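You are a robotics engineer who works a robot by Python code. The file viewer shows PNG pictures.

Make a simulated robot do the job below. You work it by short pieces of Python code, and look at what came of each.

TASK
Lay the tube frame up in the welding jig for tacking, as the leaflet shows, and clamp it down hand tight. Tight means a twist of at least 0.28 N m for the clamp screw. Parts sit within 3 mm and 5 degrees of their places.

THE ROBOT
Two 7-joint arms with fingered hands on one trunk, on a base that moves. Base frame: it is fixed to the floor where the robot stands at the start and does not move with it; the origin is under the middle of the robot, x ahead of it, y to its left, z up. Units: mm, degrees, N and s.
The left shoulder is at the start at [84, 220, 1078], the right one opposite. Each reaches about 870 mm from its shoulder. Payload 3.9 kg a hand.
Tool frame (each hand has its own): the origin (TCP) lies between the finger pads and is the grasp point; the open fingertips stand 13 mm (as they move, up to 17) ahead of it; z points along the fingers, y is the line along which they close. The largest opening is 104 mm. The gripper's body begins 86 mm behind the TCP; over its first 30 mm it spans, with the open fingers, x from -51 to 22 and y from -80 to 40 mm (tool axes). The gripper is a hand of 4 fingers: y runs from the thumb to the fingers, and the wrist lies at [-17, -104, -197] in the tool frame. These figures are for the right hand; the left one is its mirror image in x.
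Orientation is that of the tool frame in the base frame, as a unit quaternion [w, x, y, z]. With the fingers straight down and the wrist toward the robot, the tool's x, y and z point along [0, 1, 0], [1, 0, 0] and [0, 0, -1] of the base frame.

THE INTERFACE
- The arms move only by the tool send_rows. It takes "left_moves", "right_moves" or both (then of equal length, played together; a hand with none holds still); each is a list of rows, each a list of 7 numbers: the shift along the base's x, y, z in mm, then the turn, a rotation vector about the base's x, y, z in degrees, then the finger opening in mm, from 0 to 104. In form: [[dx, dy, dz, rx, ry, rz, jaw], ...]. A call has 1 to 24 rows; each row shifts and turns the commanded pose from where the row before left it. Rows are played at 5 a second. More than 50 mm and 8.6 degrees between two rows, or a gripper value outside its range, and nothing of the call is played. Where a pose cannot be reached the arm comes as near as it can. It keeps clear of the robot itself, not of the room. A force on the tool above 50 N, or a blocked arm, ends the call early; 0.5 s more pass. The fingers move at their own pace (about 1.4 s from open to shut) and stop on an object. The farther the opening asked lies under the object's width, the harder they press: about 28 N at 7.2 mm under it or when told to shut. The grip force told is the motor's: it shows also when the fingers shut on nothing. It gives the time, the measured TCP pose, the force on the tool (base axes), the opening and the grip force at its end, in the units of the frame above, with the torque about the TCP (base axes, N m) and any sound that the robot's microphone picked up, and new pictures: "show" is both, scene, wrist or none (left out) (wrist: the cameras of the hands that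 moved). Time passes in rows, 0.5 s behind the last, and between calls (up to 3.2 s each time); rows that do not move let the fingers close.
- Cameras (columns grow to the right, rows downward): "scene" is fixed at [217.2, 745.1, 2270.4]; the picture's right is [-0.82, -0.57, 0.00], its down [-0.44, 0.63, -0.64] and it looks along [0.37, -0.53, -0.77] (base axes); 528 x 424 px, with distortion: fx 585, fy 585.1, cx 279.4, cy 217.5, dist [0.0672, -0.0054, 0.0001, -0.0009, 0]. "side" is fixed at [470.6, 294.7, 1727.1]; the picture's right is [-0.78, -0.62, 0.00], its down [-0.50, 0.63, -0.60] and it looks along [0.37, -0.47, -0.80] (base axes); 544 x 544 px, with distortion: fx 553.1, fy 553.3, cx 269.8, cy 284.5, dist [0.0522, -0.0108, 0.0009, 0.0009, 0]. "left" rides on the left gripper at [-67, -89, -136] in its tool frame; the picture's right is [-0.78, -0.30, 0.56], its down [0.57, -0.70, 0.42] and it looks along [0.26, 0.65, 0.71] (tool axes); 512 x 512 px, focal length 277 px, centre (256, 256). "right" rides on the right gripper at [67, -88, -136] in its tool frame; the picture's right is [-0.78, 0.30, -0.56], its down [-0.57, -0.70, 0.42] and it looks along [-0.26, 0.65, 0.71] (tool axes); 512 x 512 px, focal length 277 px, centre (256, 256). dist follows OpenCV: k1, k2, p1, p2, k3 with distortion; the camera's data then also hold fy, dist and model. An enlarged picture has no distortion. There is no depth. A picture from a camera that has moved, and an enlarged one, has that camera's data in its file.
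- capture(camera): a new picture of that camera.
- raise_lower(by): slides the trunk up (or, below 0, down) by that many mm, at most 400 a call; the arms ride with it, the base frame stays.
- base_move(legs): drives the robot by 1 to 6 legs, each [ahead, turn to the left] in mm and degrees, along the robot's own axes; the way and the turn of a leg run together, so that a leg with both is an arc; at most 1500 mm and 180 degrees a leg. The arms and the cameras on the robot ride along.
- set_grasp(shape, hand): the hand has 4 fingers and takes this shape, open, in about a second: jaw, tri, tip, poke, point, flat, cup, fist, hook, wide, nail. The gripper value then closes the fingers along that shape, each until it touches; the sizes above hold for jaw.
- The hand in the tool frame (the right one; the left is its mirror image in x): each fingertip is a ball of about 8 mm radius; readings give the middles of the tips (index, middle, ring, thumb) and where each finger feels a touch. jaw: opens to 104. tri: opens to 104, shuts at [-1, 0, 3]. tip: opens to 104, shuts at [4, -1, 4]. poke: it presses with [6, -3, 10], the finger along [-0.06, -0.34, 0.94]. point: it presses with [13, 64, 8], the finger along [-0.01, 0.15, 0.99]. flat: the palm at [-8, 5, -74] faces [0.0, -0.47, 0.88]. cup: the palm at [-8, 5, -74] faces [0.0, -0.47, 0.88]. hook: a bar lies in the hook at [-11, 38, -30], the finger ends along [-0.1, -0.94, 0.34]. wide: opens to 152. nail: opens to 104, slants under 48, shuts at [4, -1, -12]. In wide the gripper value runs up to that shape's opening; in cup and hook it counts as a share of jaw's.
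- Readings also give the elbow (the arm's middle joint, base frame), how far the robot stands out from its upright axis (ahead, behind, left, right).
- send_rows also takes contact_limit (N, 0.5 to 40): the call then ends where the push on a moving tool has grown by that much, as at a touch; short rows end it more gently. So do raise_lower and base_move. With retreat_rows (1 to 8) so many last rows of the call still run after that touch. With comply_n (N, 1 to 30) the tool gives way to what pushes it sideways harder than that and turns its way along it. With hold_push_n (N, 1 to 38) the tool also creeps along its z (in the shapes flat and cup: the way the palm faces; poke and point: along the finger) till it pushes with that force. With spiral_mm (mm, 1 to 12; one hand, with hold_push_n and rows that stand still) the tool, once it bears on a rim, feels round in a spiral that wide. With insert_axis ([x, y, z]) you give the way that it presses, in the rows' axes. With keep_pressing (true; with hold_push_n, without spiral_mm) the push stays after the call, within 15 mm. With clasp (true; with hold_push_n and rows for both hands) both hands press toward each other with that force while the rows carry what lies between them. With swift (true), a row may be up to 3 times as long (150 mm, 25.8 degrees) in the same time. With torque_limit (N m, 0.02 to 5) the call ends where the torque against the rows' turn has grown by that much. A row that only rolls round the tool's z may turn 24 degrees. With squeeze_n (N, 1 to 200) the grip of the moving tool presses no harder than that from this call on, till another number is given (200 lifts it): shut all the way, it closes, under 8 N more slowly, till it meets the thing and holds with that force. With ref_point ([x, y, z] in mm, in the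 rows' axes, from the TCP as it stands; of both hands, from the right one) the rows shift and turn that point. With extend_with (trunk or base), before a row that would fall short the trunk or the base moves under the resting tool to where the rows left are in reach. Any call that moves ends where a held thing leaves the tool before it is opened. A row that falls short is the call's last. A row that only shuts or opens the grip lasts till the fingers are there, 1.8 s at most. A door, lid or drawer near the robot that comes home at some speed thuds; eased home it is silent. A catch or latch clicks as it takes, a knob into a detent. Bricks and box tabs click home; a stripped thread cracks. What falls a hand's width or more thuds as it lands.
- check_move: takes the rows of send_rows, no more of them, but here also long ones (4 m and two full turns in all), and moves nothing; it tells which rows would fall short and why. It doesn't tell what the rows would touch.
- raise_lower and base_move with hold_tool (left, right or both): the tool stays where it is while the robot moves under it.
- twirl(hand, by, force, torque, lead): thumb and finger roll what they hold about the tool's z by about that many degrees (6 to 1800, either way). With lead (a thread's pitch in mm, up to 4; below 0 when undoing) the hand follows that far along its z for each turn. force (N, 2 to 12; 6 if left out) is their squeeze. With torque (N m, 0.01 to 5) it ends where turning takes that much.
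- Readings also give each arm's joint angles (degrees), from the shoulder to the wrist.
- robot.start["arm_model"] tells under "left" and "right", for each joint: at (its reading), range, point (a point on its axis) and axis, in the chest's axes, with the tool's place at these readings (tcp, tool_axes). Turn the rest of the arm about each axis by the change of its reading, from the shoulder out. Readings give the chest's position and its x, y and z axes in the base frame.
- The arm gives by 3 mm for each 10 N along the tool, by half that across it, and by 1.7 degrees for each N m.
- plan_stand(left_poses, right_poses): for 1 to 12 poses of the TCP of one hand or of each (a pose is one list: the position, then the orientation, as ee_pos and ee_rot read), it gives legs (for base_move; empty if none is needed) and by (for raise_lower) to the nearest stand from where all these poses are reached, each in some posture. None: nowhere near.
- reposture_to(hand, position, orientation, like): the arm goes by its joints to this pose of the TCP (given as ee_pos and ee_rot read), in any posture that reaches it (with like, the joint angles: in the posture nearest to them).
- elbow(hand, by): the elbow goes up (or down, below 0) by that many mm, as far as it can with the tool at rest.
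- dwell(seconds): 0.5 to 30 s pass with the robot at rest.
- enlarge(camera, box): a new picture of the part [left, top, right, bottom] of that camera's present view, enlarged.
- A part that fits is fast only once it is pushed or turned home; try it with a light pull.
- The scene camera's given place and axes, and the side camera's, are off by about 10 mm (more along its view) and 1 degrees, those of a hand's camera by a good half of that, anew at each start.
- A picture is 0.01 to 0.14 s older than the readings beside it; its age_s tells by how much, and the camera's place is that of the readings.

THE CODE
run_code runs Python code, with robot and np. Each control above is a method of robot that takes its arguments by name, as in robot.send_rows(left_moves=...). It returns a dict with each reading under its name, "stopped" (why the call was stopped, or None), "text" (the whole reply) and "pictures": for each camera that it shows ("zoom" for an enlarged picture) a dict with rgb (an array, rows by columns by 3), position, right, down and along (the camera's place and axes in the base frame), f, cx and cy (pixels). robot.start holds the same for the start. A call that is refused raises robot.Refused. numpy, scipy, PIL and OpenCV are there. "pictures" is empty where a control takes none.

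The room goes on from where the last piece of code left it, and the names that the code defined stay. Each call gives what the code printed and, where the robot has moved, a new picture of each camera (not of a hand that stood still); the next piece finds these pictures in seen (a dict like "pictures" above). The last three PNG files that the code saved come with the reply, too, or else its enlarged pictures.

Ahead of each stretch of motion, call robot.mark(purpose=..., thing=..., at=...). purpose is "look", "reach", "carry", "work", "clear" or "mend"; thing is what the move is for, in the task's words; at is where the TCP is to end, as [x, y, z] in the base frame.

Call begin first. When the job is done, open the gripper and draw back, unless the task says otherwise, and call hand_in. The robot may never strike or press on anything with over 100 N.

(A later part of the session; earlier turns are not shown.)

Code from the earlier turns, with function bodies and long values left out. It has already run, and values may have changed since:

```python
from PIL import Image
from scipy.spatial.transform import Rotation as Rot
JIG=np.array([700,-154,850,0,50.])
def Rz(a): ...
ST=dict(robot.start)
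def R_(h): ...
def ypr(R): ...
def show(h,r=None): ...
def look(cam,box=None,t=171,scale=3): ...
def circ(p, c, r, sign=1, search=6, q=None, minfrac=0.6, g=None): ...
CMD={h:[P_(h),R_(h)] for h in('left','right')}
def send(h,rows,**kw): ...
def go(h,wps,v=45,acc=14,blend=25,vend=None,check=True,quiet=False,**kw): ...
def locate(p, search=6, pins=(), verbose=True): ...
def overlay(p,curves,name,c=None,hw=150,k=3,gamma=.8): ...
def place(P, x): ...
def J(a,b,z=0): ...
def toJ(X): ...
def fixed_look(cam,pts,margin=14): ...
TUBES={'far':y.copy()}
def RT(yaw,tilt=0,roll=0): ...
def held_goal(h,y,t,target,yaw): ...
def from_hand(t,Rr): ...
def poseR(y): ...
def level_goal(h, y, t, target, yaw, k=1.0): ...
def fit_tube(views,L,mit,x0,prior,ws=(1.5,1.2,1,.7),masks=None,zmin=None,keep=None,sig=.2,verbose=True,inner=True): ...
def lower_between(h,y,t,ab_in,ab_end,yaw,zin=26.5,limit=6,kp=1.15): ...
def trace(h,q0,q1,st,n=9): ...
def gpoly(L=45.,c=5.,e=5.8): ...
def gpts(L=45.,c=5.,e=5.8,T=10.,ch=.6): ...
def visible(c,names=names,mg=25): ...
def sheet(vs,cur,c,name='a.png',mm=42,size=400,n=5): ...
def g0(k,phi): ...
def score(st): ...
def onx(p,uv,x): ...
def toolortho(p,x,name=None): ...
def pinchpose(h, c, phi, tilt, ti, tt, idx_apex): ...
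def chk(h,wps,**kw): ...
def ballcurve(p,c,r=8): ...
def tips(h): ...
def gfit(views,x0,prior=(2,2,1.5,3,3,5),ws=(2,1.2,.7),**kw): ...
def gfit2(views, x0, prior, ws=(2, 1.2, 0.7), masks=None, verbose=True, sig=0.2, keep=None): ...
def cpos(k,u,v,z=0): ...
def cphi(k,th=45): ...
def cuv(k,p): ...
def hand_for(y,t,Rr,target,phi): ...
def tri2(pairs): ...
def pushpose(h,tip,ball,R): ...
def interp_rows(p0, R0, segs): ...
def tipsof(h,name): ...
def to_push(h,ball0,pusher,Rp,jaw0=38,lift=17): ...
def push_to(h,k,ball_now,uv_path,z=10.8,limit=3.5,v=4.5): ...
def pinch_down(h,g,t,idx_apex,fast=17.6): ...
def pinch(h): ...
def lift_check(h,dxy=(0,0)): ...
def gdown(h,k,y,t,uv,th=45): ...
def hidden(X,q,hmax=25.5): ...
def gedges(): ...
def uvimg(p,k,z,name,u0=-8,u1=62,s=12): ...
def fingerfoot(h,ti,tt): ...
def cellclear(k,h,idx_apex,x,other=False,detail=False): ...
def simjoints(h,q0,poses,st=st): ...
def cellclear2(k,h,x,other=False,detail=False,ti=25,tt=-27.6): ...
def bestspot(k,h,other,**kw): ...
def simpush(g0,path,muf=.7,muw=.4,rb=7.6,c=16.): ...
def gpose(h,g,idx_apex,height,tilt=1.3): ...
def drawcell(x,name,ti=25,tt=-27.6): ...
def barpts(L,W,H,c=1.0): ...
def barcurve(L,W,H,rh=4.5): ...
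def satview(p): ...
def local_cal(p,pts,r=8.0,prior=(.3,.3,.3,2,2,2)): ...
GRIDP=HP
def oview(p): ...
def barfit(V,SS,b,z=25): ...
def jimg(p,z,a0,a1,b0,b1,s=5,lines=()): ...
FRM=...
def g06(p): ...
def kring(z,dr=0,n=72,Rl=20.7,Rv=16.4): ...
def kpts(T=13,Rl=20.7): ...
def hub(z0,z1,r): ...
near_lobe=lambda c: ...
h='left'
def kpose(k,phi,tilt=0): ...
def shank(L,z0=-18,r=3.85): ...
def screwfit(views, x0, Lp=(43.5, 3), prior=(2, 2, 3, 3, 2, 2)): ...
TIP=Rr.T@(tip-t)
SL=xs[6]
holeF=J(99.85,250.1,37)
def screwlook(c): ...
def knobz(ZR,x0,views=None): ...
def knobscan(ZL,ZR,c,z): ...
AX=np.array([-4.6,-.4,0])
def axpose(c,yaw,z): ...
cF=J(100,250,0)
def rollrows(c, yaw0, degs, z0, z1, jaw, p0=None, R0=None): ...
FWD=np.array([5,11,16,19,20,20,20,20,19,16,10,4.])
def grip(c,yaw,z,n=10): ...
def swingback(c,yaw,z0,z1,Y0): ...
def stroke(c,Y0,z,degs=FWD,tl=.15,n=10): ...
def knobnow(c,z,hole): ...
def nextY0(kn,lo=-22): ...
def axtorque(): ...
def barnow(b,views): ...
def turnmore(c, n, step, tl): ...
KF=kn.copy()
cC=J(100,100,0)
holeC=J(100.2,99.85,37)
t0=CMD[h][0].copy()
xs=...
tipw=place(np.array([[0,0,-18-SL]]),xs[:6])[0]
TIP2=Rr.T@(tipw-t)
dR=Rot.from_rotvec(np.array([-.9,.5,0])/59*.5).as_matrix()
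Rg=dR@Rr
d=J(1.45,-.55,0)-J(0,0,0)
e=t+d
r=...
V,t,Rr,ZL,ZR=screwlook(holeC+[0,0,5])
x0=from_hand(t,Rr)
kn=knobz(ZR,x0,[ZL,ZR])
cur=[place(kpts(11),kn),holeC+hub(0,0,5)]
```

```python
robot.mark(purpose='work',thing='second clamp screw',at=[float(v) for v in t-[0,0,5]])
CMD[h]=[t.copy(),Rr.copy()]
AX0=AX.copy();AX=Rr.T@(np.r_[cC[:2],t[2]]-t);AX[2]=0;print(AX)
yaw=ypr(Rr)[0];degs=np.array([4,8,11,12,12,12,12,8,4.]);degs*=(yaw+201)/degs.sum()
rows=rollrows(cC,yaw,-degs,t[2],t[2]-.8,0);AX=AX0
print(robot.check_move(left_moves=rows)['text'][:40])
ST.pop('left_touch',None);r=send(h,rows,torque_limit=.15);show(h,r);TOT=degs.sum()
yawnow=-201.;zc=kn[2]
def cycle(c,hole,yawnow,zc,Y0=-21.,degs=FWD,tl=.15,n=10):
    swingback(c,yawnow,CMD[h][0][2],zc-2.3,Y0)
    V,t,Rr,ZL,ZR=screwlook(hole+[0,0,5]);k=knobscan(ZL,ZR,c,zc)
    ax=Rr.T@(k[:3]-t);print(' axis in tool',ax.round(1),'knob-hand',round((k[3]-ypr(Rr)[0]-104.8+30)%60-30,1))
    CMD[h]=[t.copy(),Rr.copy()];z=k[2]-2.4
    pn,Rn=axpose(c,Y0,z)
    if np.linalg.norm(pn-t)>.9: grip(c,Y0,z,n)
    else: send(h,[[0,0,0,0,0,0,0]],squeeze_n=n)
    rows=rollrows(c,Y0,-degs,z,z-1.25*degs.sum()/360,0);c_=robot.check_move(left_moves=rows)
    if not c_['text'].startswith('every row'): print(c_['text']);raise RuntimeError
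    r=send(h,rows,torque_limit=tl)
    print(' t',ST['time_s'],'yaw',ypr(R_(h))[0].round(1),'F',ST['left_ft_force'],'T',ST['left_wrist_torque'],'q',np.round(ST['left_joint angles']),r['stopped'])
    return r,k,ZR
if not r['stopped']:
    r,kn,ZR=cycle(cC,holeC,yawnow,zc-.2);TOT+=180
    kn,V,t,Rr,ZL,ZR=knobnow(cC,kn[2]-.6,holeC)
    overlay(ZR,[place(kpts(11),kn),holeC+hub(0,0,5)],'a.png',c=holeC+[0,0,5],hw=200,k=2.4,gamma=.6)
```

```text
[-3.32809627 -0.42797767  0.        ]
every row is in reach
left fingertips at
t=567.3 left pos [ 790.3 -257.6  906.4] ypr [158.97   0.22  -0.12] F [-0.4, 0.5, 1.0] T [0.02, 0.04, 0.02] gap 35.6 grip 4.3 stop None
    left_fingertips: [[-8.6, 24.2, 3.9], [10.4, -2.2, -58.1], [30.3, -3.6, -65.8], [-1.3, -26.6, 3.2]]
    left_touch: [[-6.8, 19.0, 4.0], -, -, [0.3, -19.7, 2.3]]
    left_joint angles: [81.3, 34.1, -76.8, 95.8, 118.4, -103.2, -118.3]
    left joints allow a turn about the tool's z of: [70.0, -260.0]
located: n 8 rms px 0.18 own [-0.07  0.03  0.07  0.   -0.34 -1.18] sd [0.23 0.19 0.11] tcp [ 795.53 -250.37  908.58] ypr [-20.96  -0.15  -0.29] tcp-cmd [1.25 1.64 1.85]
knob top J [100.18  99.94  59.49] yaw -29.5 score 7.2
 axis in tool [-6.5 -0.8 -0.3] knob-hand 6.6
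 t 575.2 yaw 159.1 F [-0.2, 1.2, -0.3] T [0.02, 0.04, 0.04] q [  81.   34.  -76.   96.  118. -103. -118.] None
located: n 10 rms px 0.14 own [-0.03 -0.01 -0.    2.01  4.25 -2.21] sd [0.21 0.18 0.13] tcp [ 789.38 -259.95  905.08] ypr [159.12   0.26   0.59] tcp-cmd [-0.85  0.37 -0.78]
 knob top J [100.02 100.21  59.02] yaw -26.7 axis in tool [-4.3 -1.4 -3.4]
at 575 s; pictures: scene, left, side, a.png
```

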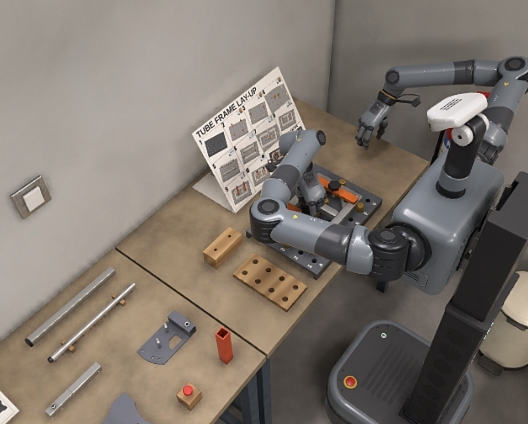

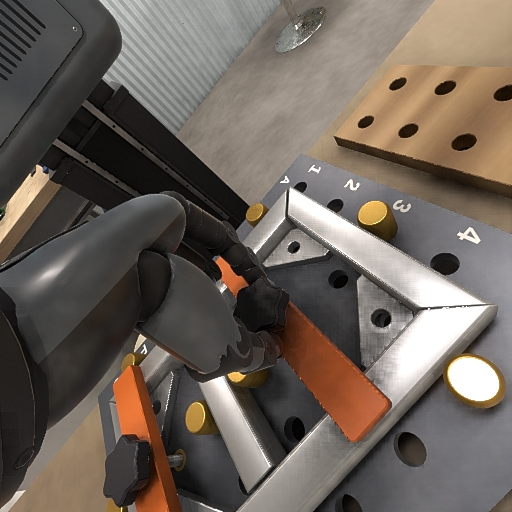

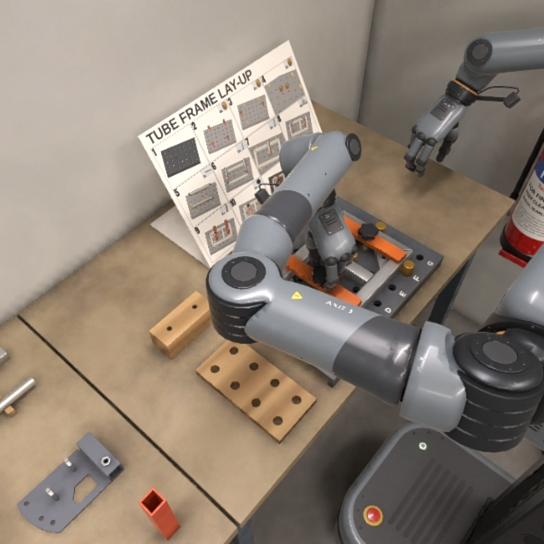

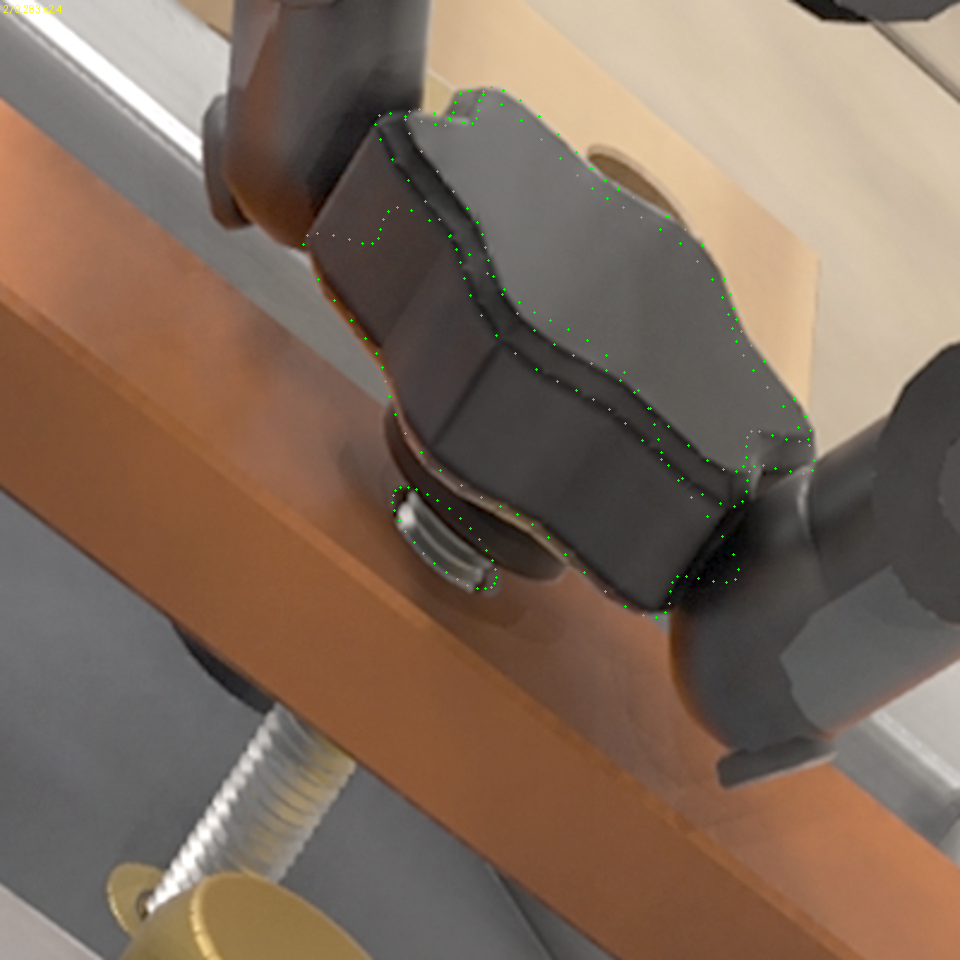

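```python
zc=kn[2];hist=[]
for i in range(6):
    r,kn,ZR=cycle(cC,holeC,-201.,zc);TOT+=180;zc=kn[2]-.625;hist.append(toJ(kn[:3])[2])
    if r['stopped']: break
print(TOT,hist)
kn,V,t,Rr,ZL,ZR=knobnow(cC,zc,holeC)
overlay(ZR,[place(np.r_[kpts(11),hub(-18,-18,8.2)],kn),holeC+hub(0,0,8.2)],'a.png',c=holeC+[0,0,5],hw=200,k=2.4,gamma=.6)
```

```text
located: n 7 rms px 0.13 own [-0.07  0.01  0.06  1.1  -0.38 -0.49] sd [0.24 0.2  0.1 ] tcp [ 794.59 -251.46  905.43] ypr [-20.87   0.05   0.01] tcp-cmd [ 0.31  0.56 -0.68]
knob top J [100.11  99.99  59.08] yaw -26.1 score 7.1
 axis in tool [-5.2 -0.4 -3. ] knob-hand 9.9
 t 583.6 yaw 159.0 F [-0.9, 2.7, 0.2] T [0.01, 0.03, 0.04] q [  80.   34.  -75.   96.  118. -104. -118.] None
located: n 7 rms px 0.14 own [-0.03  0.03 -0.03  0.54 -0.49 -0.72] sd [0.24 0.19 0.1 ] tcp [ 794.05 -253.31  904.48] ypr [-21.25  -0.04   0.1 ] tcp-cmd [-0.23 -1.29 -1.07]
knob top J [100.13  99.9   58.35] yaw -22.0 score 7.1
 axis in tool [-3.2 -0.5 -3.3] knob-hand 14.4
 t 592.2 yaw 158.7 F [-1.6, -0.9, 0.5] T [-0.02, 0.01, 0.03] q [  79.   34.  -75.   96.  117. -104. -118.] None
located: n 7 rms px 0.13 own [-0.07 -0.08  0.03  0.59 -0.41 -0.1 ] sd [0.25 0.2  0.1 ] tcp [ 793.75 -251.59  904.49] ypr [-20.78   0.02  -0.25] tcp-cmd [-0.54  0.43 -0.33]
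knob top J [100.25  99.83  57.6 ] yaw -20.2 score 7.5
 axis in tool [-4.6  0.4 -2.5] knob-hand 15.7
 t 600.5 yaw 159.1 F [2.8, -0.4, 0.0] T [0.01, 0.04, 0.04] q [  80.   34.  -75.   96.  118. -104. -118.] None
located: n 7 rms px 0.11 own [-0.06 -0.04 -0.03  0.19 -0.94 -0.43] sd [0.24 0.19 0.1 ] tcp [ 794.88 -252.7   903.69] ypr [-21.18   0.11   0.32] tcp-cmd [ 0.6  -0.68 -0.37]
knob top J [99.73 99.71 57.03] yaw -14.2 score 6.9
 axis in tool [-4.  -1.5 -2.7] knob-hand 22.2
 t 609.5 yaw 159.1 F [-0.4, -1.8, -0.1] T [-0.01, 0.05, 0.04] q [  79.   34.  -75.   96.  117. -104. -118.] None
located: n 7 rms px 0.12 own [-0.08  0.02 -0.06  1.44  0.41  0.51] sd [0.24 0.19 0.1 ] tcp [ 794.25 -250.9   903.21] ypr [-20.95  -0.14  -0.06] tcp-cmd [-0.03  1.12 -0.28]
knob top J [100.17  99.94  56.52] yaw -17.0 score 7.1
 axis in tool [-5.5  0.2 -2.7] knob-hand 19.2
 t 617.9 yaw 159.1 F [0.4, 0.6, 1.1] T [-0.02, 0.0, 0.04] q [  81.   34.  -77.   96.  119. -103. -118.] None
located: n 7 rms px 0.12 own [-0.1  -0.09 -0.11  0.56 -1.21 -0.85] sd [0.26 0.21 0.1 ] tcp [ 794.33 -252.09  902.56] ypr [-20.9    0.01   0.13] tcp-cmd [ 0.05 -0.07 -0.43]
knob top J [100.26 100.01  55.87] yaw -16.4 score 6.7
 axis in tool [-4.5 -0.2 -2.7] knob-hand 19.7
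 t 625.9 yaw 159.1 F [0.9, 0.1, 0.6] T [0.0, -0.01, 0.04] q [  80.   34.  -75.   96.  117. -104. -118.] None
1343.7450175191252 [np.float64(59.08260713368395), np.float64(58.35093092631712), np.float64(57.597700924837795), np.float64(57.02651016683865), np.float64(56.522377100270546), np.float64(55.869873095846515)]
located: n 10 rms px 0.15 own [-0.07 -0.03 -0.01  1.35  3.29 -3.37] sd [0.21 0.17 0.12] tcp [ 789.63 -260.1   902.29] ypr [159.05   0.12   0.26] tcp-cmd [-0.61  0.22  0.05]
 knob top J [100.77 100.35  55.47] yaw -23.7 axis in tool [-4.5 -1.9 -2.6]
at 626 s; pictures: scene, side, a.png
```

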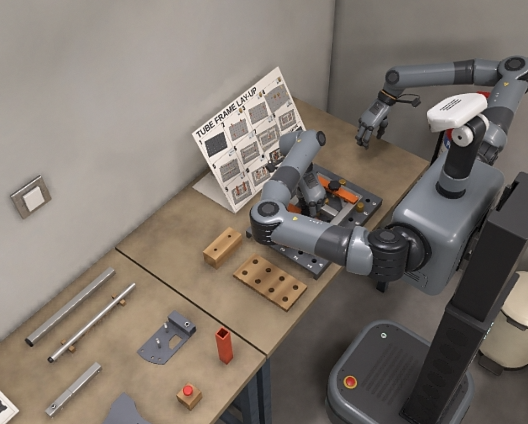

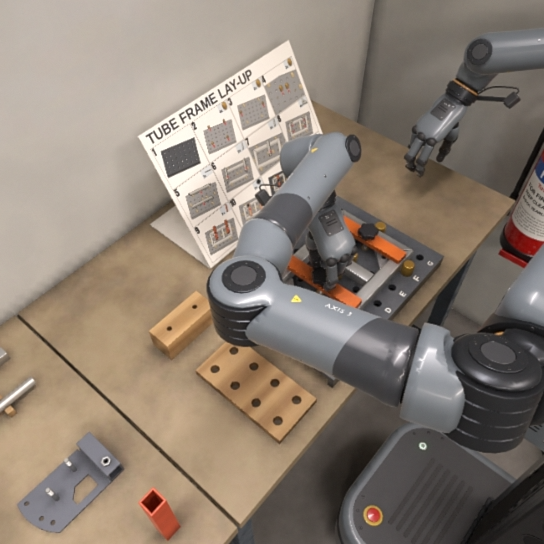

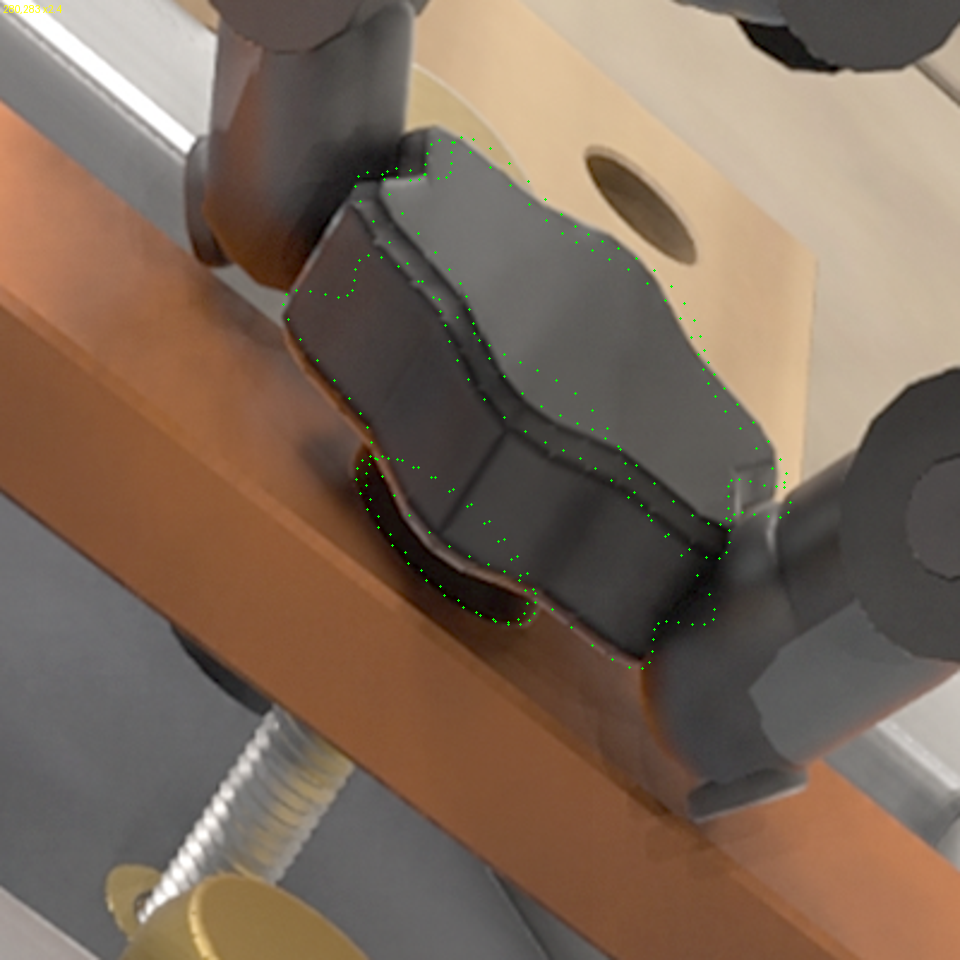

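```python
Y0=-15.
swingback(cC,-201.,CMD[h][0][2],kn[2]-2.5,Y0)
V,t,Rr,ZL,ZR=screwlook(holeC+[0,0,5]);kn=knobscan(ZL,ZR,cC,kn[2]-.2);print(Rr.T@(kn[:3]-t));K0=kn.copy()
CMD[h]=[t.copy(),Rr.copy()];z=kn[2]-2.3
r=grip(cC,Y0,z,n=26);show(h,r)
degs=np.array([4,8,10,10,10,10,10,10,8,6,4.])
ST.pop('left_touch',None)
r=send(h,rollrows(cC,Y0,-degs,z,z-.3,0),torque_limit=.15);show(h,r);print('axis torque',axtorque())
if not r['stopped']:
    ST.pop('left_touch',None)
    r=send(h,rollrows(cC,Y0-90,-np.full(24,4.),z-.3,z-.6,0),torque_limit=.38);show(h,r);print('axis torque',axtorque())
V,t,Rr,ZL,ZR=screwlook(holeC+[0,0,5]);kn=knobscan(ZL,ZR,cC,kn[2]-.5);print('hand turned',Y0-(ypr(Rr)[0]-360*(ypr(Rr)[0]>90)),'knob mod 60',(K0[3]-kn[3])%60)
bf=barnow(100,[ZR,V])
overlay(ZR,[place(np.r_[kpts(11),hub(-18,-18,8.2)],kn),holeC+hub(0,0,8.2)],'a.png',c=holeC+[0,0,5],hw=200,k=2.4,gamma=.6)
```

```text
located: n 8 rms px 0.12 own [-0.08  0.02 -0.12  0.86 -0.54 -0.41] sd [0.2 0.2 0.1] tcp [ 793.36 -251.22  902.77] ypr [-15.04  -0.15  -0.09] tcp-cmd [-0.48  0.61  0.41]
knob top J [100.23  99.87  55.27] yaw -15.1 score 7.1
[-4.89366656  0.4207932  -1.88346642]
t=631.6 left pos [ 790.6 -252.7  902.7] ypr [-15.11   0.27   0.21] F [-1.0, -3.4, -0.1] T [-0.02, 0.0, 0.02] gap 30.9 grip 25.7 stop None
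    left_mean force: [-0.09, -0.74, 0.23]
    left_fingertips: [[-8.8, 22.3, 4.4], [11.4, -2.9, -52.0], [30.5, -6.6, -60.1], [3.0, -23.8, 2.1]]
    left_touch: [[-8.1, 19.2, 4.7], -, -, [0.7, -19.6, 1.4]]
    left_joint angles: [46.5, 51.8, -70.4, 139.1, 23.2, -87.1, 80.5]
    left joints allow a turn about the tool's z of: [260.0, -80.0]
t=634.2 left pos [ 794.4 -256.5  901.9] ypr [-104.82    0.45   -0.06] F [-1.1, 1.1, 0.1] T [-0.02, 0.01, 0.06] gap 30.3 grip 25.8 stop None
    left_fingertips: [[-8.8, 22.3, 4.4], [10.8, -2.6, -58.2], [29.9, -3.3, -65.1], [0.2, -23.7, 2.8]]
    left_touch: [[-7.5, 19.8, 3.9], -, -, [-1.0, -19.7, 3.4]]
    left_joint angles: [62.5, 60.9, -67.1, 122.7, 99.7, -54.9, -34.9]
    left joints allow a turn about the tool's z of: [170.0, -170.0]
axis torque 0.06305972819597071
t=639.4 left pos [ 788.4 -259.7  902.7] ypr [158.81   0.31   0.35] F [0.2, 2.1, -1.5] T [0.0, 0.02, 0.15] gap 30.2 grip 25.9 stop None
    left_fingertips: [[-8.8, 22.3, 4.4], [10.8, -2.6, -58.2], [29.9, -3.3, -65.1], [-1.7, -24.7, 2.8]]
    left_touch: [[-8.1, 18.8, 3.4], -, -, [-2.3, -19.8, 2.8]]
    left_joint angles: [78.8, 33.5, -74.8, 95.9, 116.4, -104.2, -117.8]
    left joints allow a turn about the tool's z of: [70.0, -260.0]
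axis torque 0.14655392789240967
located: n 10 rms px 0.38 own [ 0.02  0.    0.    1.49  2.86 -2.93] sd [0.22 0.18 0.12] tcp [ 790.37 -260.08  901.21] ypr [158.88   0.18   0.44] tcp-cmd [ 0.13  0.24 -0.55]
knob top J [100.13 100.11  54.74] yaw -17.4 score 7.8
hand turned 186.12224449351885 knob mod 60 2.3377590504428234
 bar [100.31  99.68  24.77] yaw-jig 0.52
at 639 s; pictures: scene, side, a.png
```

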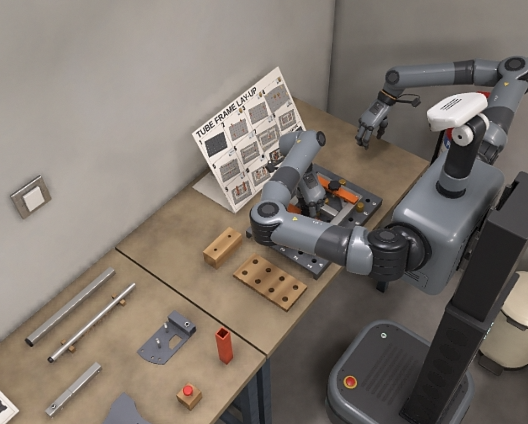

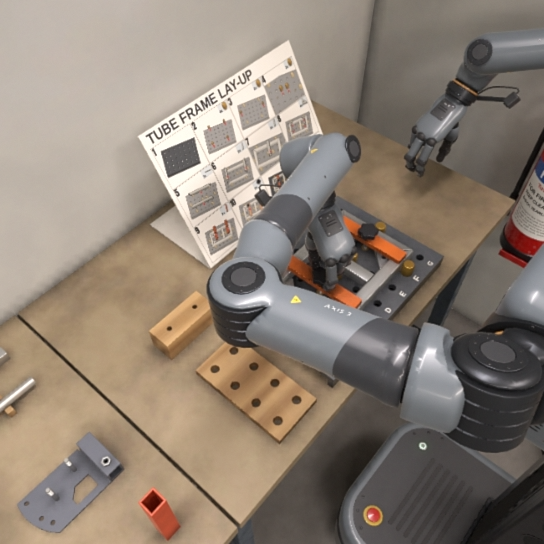

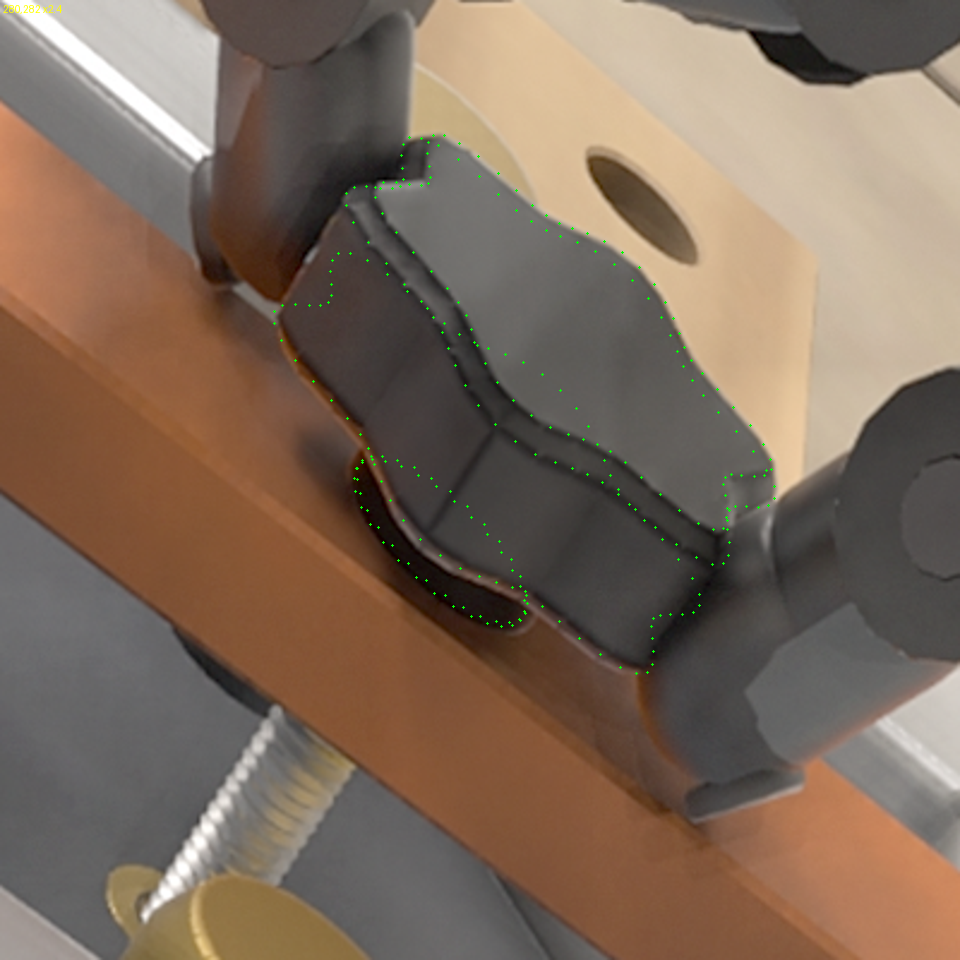

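```python
Y0=kn[3]%60-60-107;print(Y0)
degs=np.array([8,16,22,18,10.]);degs*=(Y0+201)/degs.sum()
z=kn[2]-2.2
rows=[[0,0,0,0,0,0,54]]+rollrows(cC,-201.,degs,CMD[h][0][2],z,54);rows[-1][6]=46
ST.pop('left_touch',None);r=send(h,rows,swift=True)
V,t,Rr,ZL,ZR=screwlook(holeC+[0,0,5]);kn=knobscan(ZL,ZR,cC,kn[2]);print(Rr.T@(kn[:3]-t));K0=kn.copy()
CMD[h]=[t.copy(),Rr.copy()]
if np.linalg.norm(axpose(cC,Y0,z)[0]-t)>.9: r=grip(cC,Y0,z,n=28)
else: r=send(h,[[0,0,0,0,0,0,0]],squeeze_n=28)
show(h,r);T0=axtorque();print(T0)
ST.pop('left_touch',None)
r=send(h,rollrows(cC,Y0,-np.full(24,2.8),z,z-.15,0),torque_limit=float(np.clip(.46-T0,.3,.48)));show(h,r);print('axis torque',axtorque())
V,t,Rr,ZL,ZR=screwlook(holeC+[0,0,5]);kn=knobscan(ZL,ZR,cC,kn[2]-.1);print('hand turned',Y0-(ypr(Rr)[0]-360*(ypr(Rr)[0]>90)),'knob mod 60',(K0[3]-kn[3])%60)
bf=barnow(100,[ZR,V])
overlay(ZR,[place(np.r_[kpts(11),hub(-18,-18,8.2)],kn),holeC+hub(0,0,8.2)],'a.png',c=holeC+[0,0,5],hw=200,k=2.4,gamma=.6)
```

```text
-124.41125502086291
located: n 2 rms px 0.15 own [-0.08 -0.04 -0.04 -1.66  2.25 -2.09] sd [0.39 0.34 0.2 ] tcp [ 795.31 -260.27  901.79] ypr [-124.43    0.02    0.05] tcp-cmd [-0.52 -1.17 -0.14]
knob top J [100.   100.22  54.72] yaw -16.5 score 6.9
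[-4.72277297 -1.47394131 -2.32144722]
t=644.1 left pos [ 794.  -257.3  901.8] ypr [-124.19    0.      0.  ] F [-2.3, 0.0, 0.1] T [-0.01, 0.02, 0.15] gap 30.3 grip 27.8 stop None
    left_mean force: [-0.89, -0.37, -0.02]
    left_fingertips: [[-9.2, 24.3, 4.2], [11.5, -2.7, -52.0], [29.9, -7.1, -60.3], [1.6, -23.8, 1.6]]
    left_touch: [[-8.8, 20.1, 3.2], -, -, [2.3, -19.2, 2.1]]
    left_joint angles: [71.5, 56.9, -72.6, 114.1, 115.7, -62.0, -59.0]
    left joints allow a turn about the tool's z of: [150.0, -190.0]
0.14329388043647762
t=651.1 left pos [ 792.2 -258.7  903.1] ypr [-178.38    0.08   -0.08] F [-0.4, 0.6, 0.4] T [0.05, 0.04, 0.45] gap 29.8 grip 27.9 stop stopped in row 21 (left hand): the torque grew by the amount asked; the commanded pose is now the measured one
    left_fingertips: [[-9.2, 24.3, 4.2], [10.3, -1.9, -56.7], [29.6, -4.9, -64.2], [0.4, -24.3, 2.3]]
    left_touch: [[-8.3, 20.4, 3.5], -, -, [0.0, -17.6, 1.5]]
    left_joint angles: [76.7, 38.7, -72.8, 97.0, 120.2, -95.0, -101.8]
    left joints allow a turn about the tool's z of: [90.0, -240.0]
    stopped in row 21 (left hand): the torque grew by the amount asked; the commanded pose is now the measured one
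axis torque 0.44799437251162366
located: n 7 rms px 0.13 own [-0.14 -0.06 -0.06  1.22  3.1  -3.01] sd [0.24 0.21 0.12] tcp [ 792.87 -259.45  901.48] ypr [-178.41   -0.01    0.01] tcp-cmd [ 0.67 -0.75 -1.62]
knob top J [ 99.92 100.09  54.48] yaw -51.6 score 8.1
hand turned 54.00289948810382 knob mod 60 35.09405297654466
 bar [100.32  99.86  24.73] yaw-jig 0.58
at 651 s; pictures: scene, left, side, a.png
```

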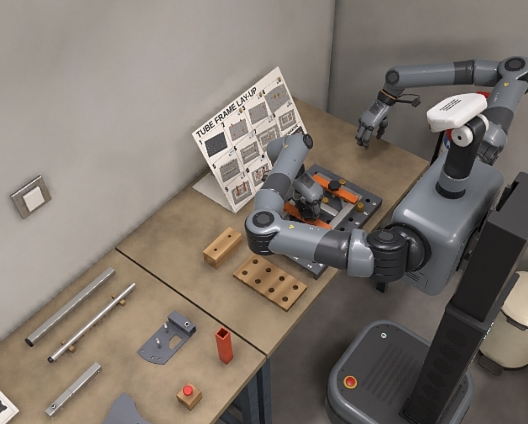

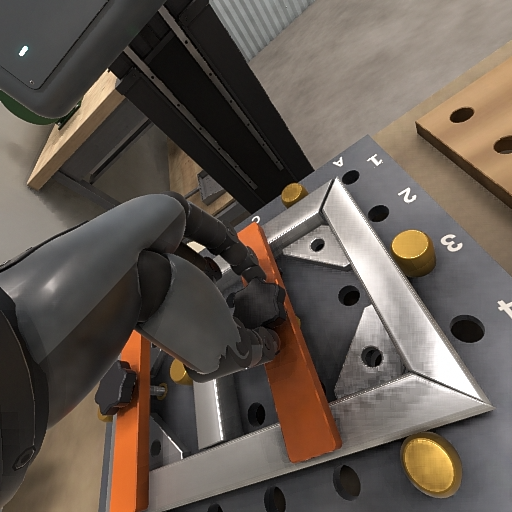

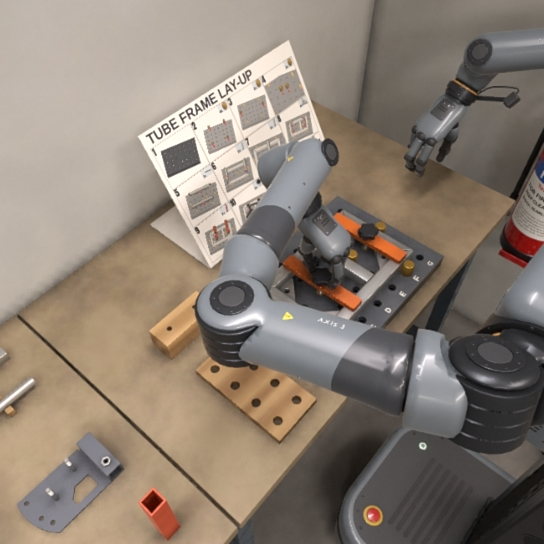

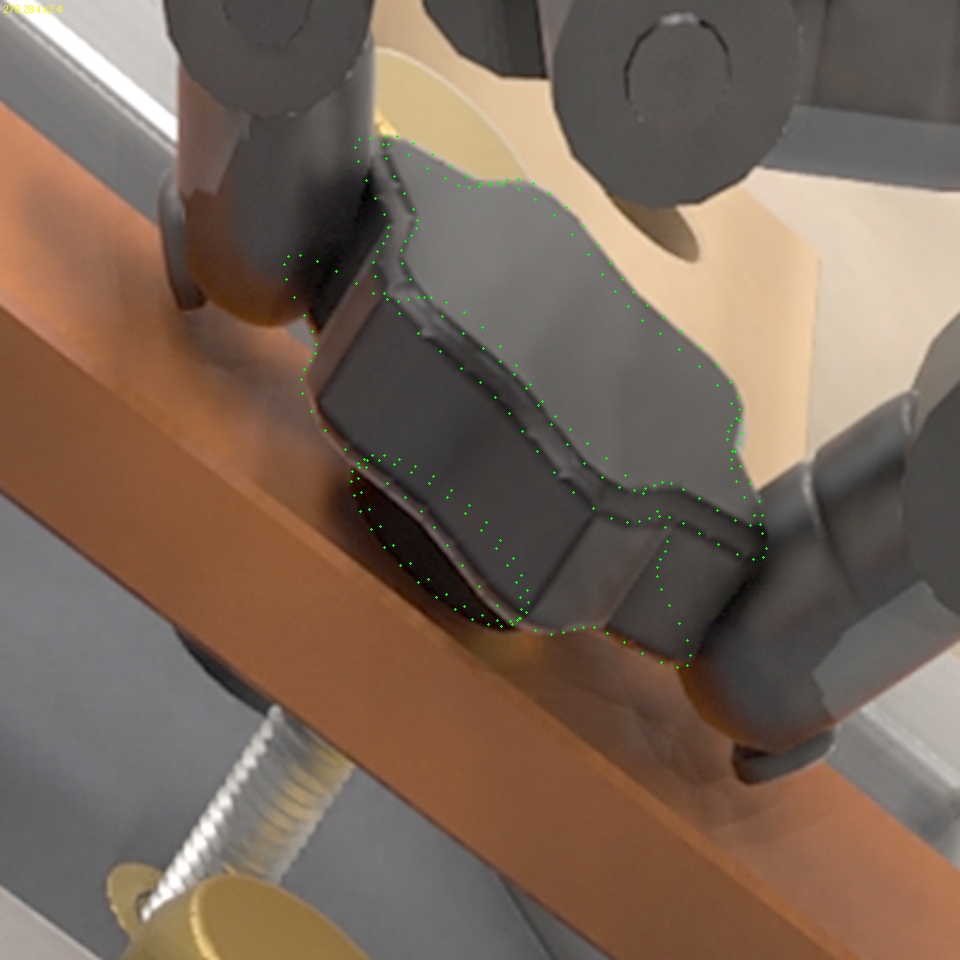

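```python
KC=kn.copy()
robot.mark(purpose='clear',thing='second clamp screw',at=[float(v) for v in t+[0,0,28]])
ST.pop('left_touch',None);send(h,[[0,0,0,0,0,0,50]],squeeze_n=28)
CMD[h]=[t.copy(),Rr.copy()]
Y0=KF[3]%60-60-107;z=KF[2]-2.0;e,Rg=axpose(cF,Y0,z);print(Y0,e)
robot.mark(purpose='work',thing='first clamp screw, check that it is still tight',at=[float(v) for v in e])
r=go(h,[(t+[0,0,32],Rr,50),(e+[0,0,32],Rg,50),(e,Rg,47)],v=24,acc=6,vend=3,blend=11)
V,t,Rr,ZL,ZR=screwlook(holeF+[0,0,5]);kn=knobscan(ZL,ZR,cF,KF[2]);print(Rr.T@(kn[:3]-t));K0=kn.copy()
CMD[h]=[t.copy(),Rr.copy()]
if np.linalg.norm(e-t)>1.2: r=grip(cF,Y0,z,n=28)
else: r=send(h,[[0,0,0,0,0,0,0]],squeeze_n=28)
show(h,r);T0=axtorque();print(T0)
ST.pop('left_touch',None)
r=send(h,rollrows(cF,Y0,-np.full(16,2.2),z,z-.05,0),torque_limit=float(np.clip(.46-T0,.25,.48)));show(h,r);print('axis torque',axtorque())
V,t,Rr,ZL,ZR=screwlook(holeF+[0,0,5]);kn=knobscan(ZL,ZR,cF,kn[2]);print('hand turned',Y0-(ypr(Rr)[0]-360*(ypr(Rr)[0]>90)),'knob mod 60',(K0[3]-kn[3]+10)%60-10)
bf=barnow(250,[ZR,V])
overlay(ZR,[place(np.r_[kpts(11),hub(-18,-18,8.2)],kn)],'a.png',c=holeF+[0,0,5],hw=220,k=2.2,gamma=.6)
```

```text
-162.79010444828344 [ 784.62979704 -410.43573573  902.03733254]
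t=655.6 left pos [ 784.  -409.6  903.9] ypr [-163.49    0.23    0.12] F [0.3, 0.3, 0.0] T [0.01, -0.01, 0.01] gap 47.1 grip 0.0 stop None
    left_fingertips: [[-9.8, 29.7, 3.6], [10.7, -4.3, -46.5], [30.5, -7.2, -54.2], [-0.9, -32.2, 2.4]]
    left_joint angles: [81.4, 16.5, -71.9, 77.6, 118.2, -85.9, -86.4]
    left joints allow a turn about the tool's z of: [100.0, -230.0]
located: n 3 rms px 0.09 own [-0.08 -0.02 -0.05 -0.68  3.56 -2.75] sd [0.32 0.37 0.19] tcp [ 785.13 -410.64  902.54] ypr [-163.55    0.14    0.18] tcp-cmd [ 0.5  -0.21  0.5 ]
knob top J [100.1  250.03  54.89] yaw -54.0 score 7.4
[-4.87986236 -0.00343711 -1.75716943]
t=656.7 left pos [ 782.2 -410.   904.5] ypr [-163.42    0.23    0.12] F [-2.0, -1.0, 0.4] T [0.0, 0.0, 0.11] gap 34.5 grip 27.7 stop None
    left_mean force: [-0.68, 0.03, -0.02]
    left_fingertips: [[-8.0, 24.3, 4.6], [10.5, -4.2, -49.6], [30.3, -6.9, -57.1], [1.6, -24.8, 1.8]]
    left_touch: [[-9.0, 19.3, 4.3], -, -, [-1.5, -20.1, 1.7]]
    left_joint angles: [81.4, 16.6, -72.0, 77.7, 118.2, -85.8, -86.3]
    left joints allow a turn about the tool's z of: [100.0, -230.0]
0.10002495311311903
t=661.7 left pos [ 782.1 -409.2  904.5] ypr [174.41  -0.33  -0.15] F [0.3, 0.5, 0.4] T [0.03, 0.01, 0.43] gap 28.9 grip 28.1 stop stopped in row 12 (left hand): the torque grew by the amount asked; the commanded pose is now the measured one
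    left_fingertips: [[-8.0, 24.3, 4.6], [10.6, -2.9, -57.1], [29.8, -4.0, -64.8], [1.6, -25.3, 2.6]]
    left_touch: [[-8.3, 18.0, 3.5], -, -, [0.2, -18.4, 3.0]]
    left_joint angles: [84.3, 8.2, -72.4, 67.8, 117.9, -99.2, -105.3]
    left joints allow a turn about the tool's z of: [80.0, -250.0]
    stopped in row 12 (left hand): the torque grew by the amount asked; the commanded pose is now the measured one
axis torque 0.43093858247682815
located: n 5 rms px 0.22 own [ 0.02 -0.   -0.    1.43  3.57 -1.28] sd [0.26 0.29 0.15] tcp [ 782.42 -409.9   902.09] ypr [174.34  -0.4   -0.02] tcp-cmd [ 0.32 -0.7  -2.41]
knob top J [ 99.97 250.01  54.64] yaw -59.6 score 8.1
hand turned 22.873725117867906 knob mod 60 5.5992284948115
 bar [ 99.5  250.11  24.9 ] yaw-jig -0.18
at 662 s; pictures: scene, left, side, a.png
```

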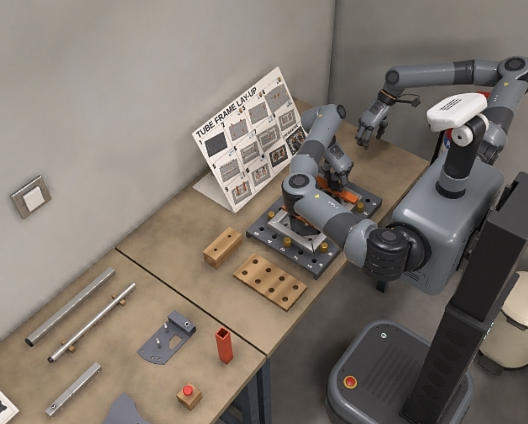

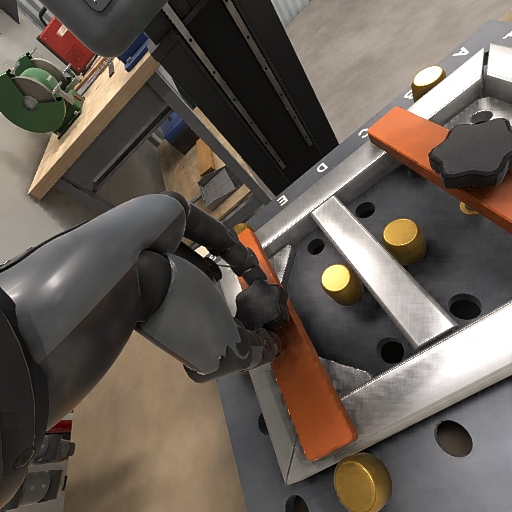

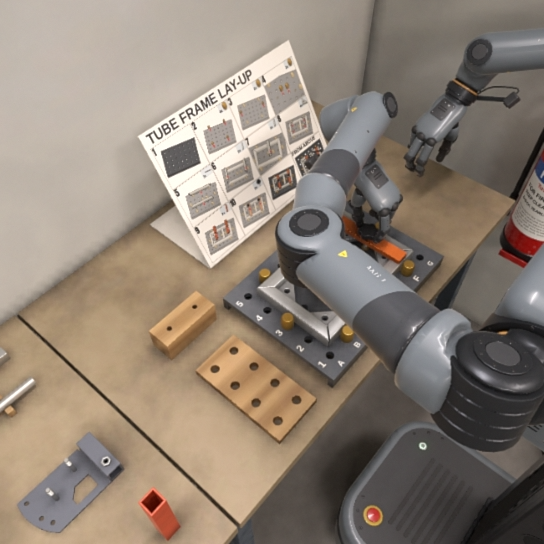

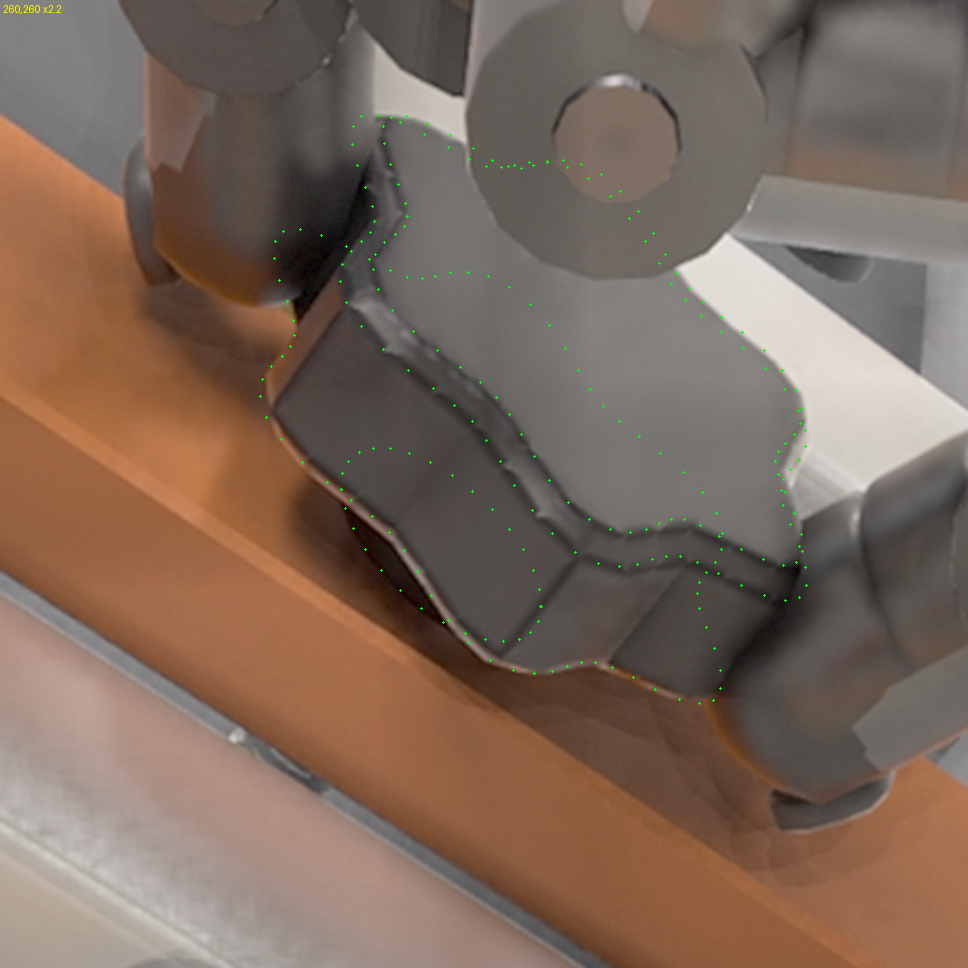

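```python
goal=np.array([880,-10,990.])
robot.mark(purpose='clear',thing='clamp screw and jig',at=[float(v) for v in goal])
ST.pop('left_touch',None);send(h,[[0,0,0,0,0,0,54]],squeeze_n=200)
CMD[h]=[t.copy(),Rr.copy()]
r=go(h,[(t+[0,0,48],Rr,56),(goal,RT(-120),70)],v=42,acc=8,vend=8,blend=24)
LV=look('left',t=138);tl,Rl=locate(LV);RV=look('right',t=138);tr,Rrr=locate(RV)
SS=fixed_look('side',[J(a,b,z) for a in(-30,230) for b in (-30,330) for z in (0,50)]);local_cal(SS,GRIDP)
Image.fromarray(SS['rgb']).save('a.png')
jimg(SS,24.5,-20,220,-20,320,s=4,lines=FRM).save('b.png')
for k,(a,b) in dict(FL=(147.1,52.9),NL=(52.9,52.9),NR=(52.9,247.1),FR=(147.1,247.1)).items():
    o=circ(SS,J(a,b,9.6),6.1,search=3.5,minfrac=.3);print(k,None if o is None else (toJ(o[0])-[a,b,0]).round(2)[:2])
for b in (100,250): barnow(b,[SS,RV,LV])
for nm,L_,mit in (('A',175,True),('G',175,True),('far',275,True),('near',275,True),('X',124.5,False)):
    x=TUBES[nm].copy();x[4:]=0;x[2]=JIG[2];print(nm,end=' ');fit_tube([LV,SS,RV],L_,mit,x,[1.2,1.2,.2,1,.2,.1])
for a,b in ((0,50),(0,250),(200,50),(200,250),(100,0),(100,300),(100,150),(100,200)):
    o=circ(SS,J(a,b,26),10.2,sign=-1,search=2,minfrac=.25);print((a,b),None if o is None else (toJ(o[0])-[a,b,26]).round(1)[:2],end='; ')
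p0=robot.start['pictures']['scene']['rgb'];p1=robot.capture(camera='scene')['pictures']['scene']['rgb']
Image.fromarray(np.concatenate([p0,p1],1)).resize((2112,848),Image.LANCZOS).save('c.png')
```

```text
t=666.8 left pos [879.1 -10.7 991.4] ypr [-120.63   -0.11    0.03] F [0.2, -0.3, 0.4] T [-0.07, 0.0, -0.01] gap 71.7 grip 0.1 stop None
    left_fingertips: [[-11.6, 40.7, 5.0], [11.4, -3.3, -45.6], [30.7, -7.1, -54.3], [0.5, -43.2, 3.5]]
    left_joint angles: [68.5, 80.0, -61.2, 95.6, 133.1, -89.1, -86.3]
    left joints allow a turn about the tool's z of: [110.0, -230.0]
located: n 11 rms px 0.09 own [-0.06 -0.01  0.02 -0.87  3.04 -1.42] sd [0.38 0.41 0.21] tcp [880.61 -11.4  990.37] ypr [-120.77   -0.15    0.03] tcp-cmd [ 0.61 -1.4   0.37]
located: n 7 rms px 0.11 own [ 0.03  0.02 -0.03  0.94  2.54 -2.02] sd [0.35 0.26 0.4 ] tcp [ 778.86 -639.71  915.17] ypr [72.28 -0.07 -0.05] tcp-cmd [-0.22  0.44  0.02]
local n 12 own [-0.    0.03 -0.01 -0.5  -0.06  0.58] rms px 0.27 shift [0.01 0.01 0.  ]
FL [-0.52  1.11]
NL [ 0.03 -0.44]
NR [0.1  0.46]
FR [0.02 0.47]
 bar [100.28  99.81  25.01] yaw-jig 0.6
 bar [ 99.51 250.1   25.1 ] yaw-jig -0.14
A tube J [99.97 24.51 -0.15] yaw 88.56 roll,pitch [0.24 0.  ] sd [0.07 0.07 0.06 0.06 0.18 0.05] inl [(58, 109), (265, 277), (90, 112)] cost 32.1
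G tube J [100.91 275.31   0.36] yaw -89.84 roll,pitch [0.01 0.13] sd [0.07 0.07 0.05 0.06 0.19 0.04] inl [(2, 43), (225, 245), (181, 232)] cost 36.9
far tube J [175.53 150.55  -0.11] yaw -0.12 roll,pitch [-0.11 -0.04] sd [0.08 0.12 0.09 0.04 0.18 0.04] inl [(260, 273), (99, 132)] cost 20.0
near tube J [ 24.33 151.12   0.17] yaw 179.98 roll,pitch [0.06 0.15] sd [0.05 0.11 0.07 0.03 0.15 0.04] inl [(94, 125), (331, 353), (132, 162)] cost 39.3
X tube J [100.01 175.1   -0.03] yaw 89.49 roll,pitch [ 0.03 -0.08] sd [0.09 0.09 0.06 0.13 0.2  0.07] inl [(36, 42), (135, 199), (91, 123)] cost 33.6
(0, 50) [-0.4 -0.5]; (0, 250) [-0.4  0.1]; (200, 50) [0.1 0.2]; (200, 250) [ 0.1 -0.1]; (100, 0) [-0.2 -0.3]; (100, 300) [-0.1  0. ]; (100, 150) [-0.2 -0.3]; (100, 200) [ 0.1 -0.2];
at 667 s; pictures: scene, left, side, a.png, b.png
```

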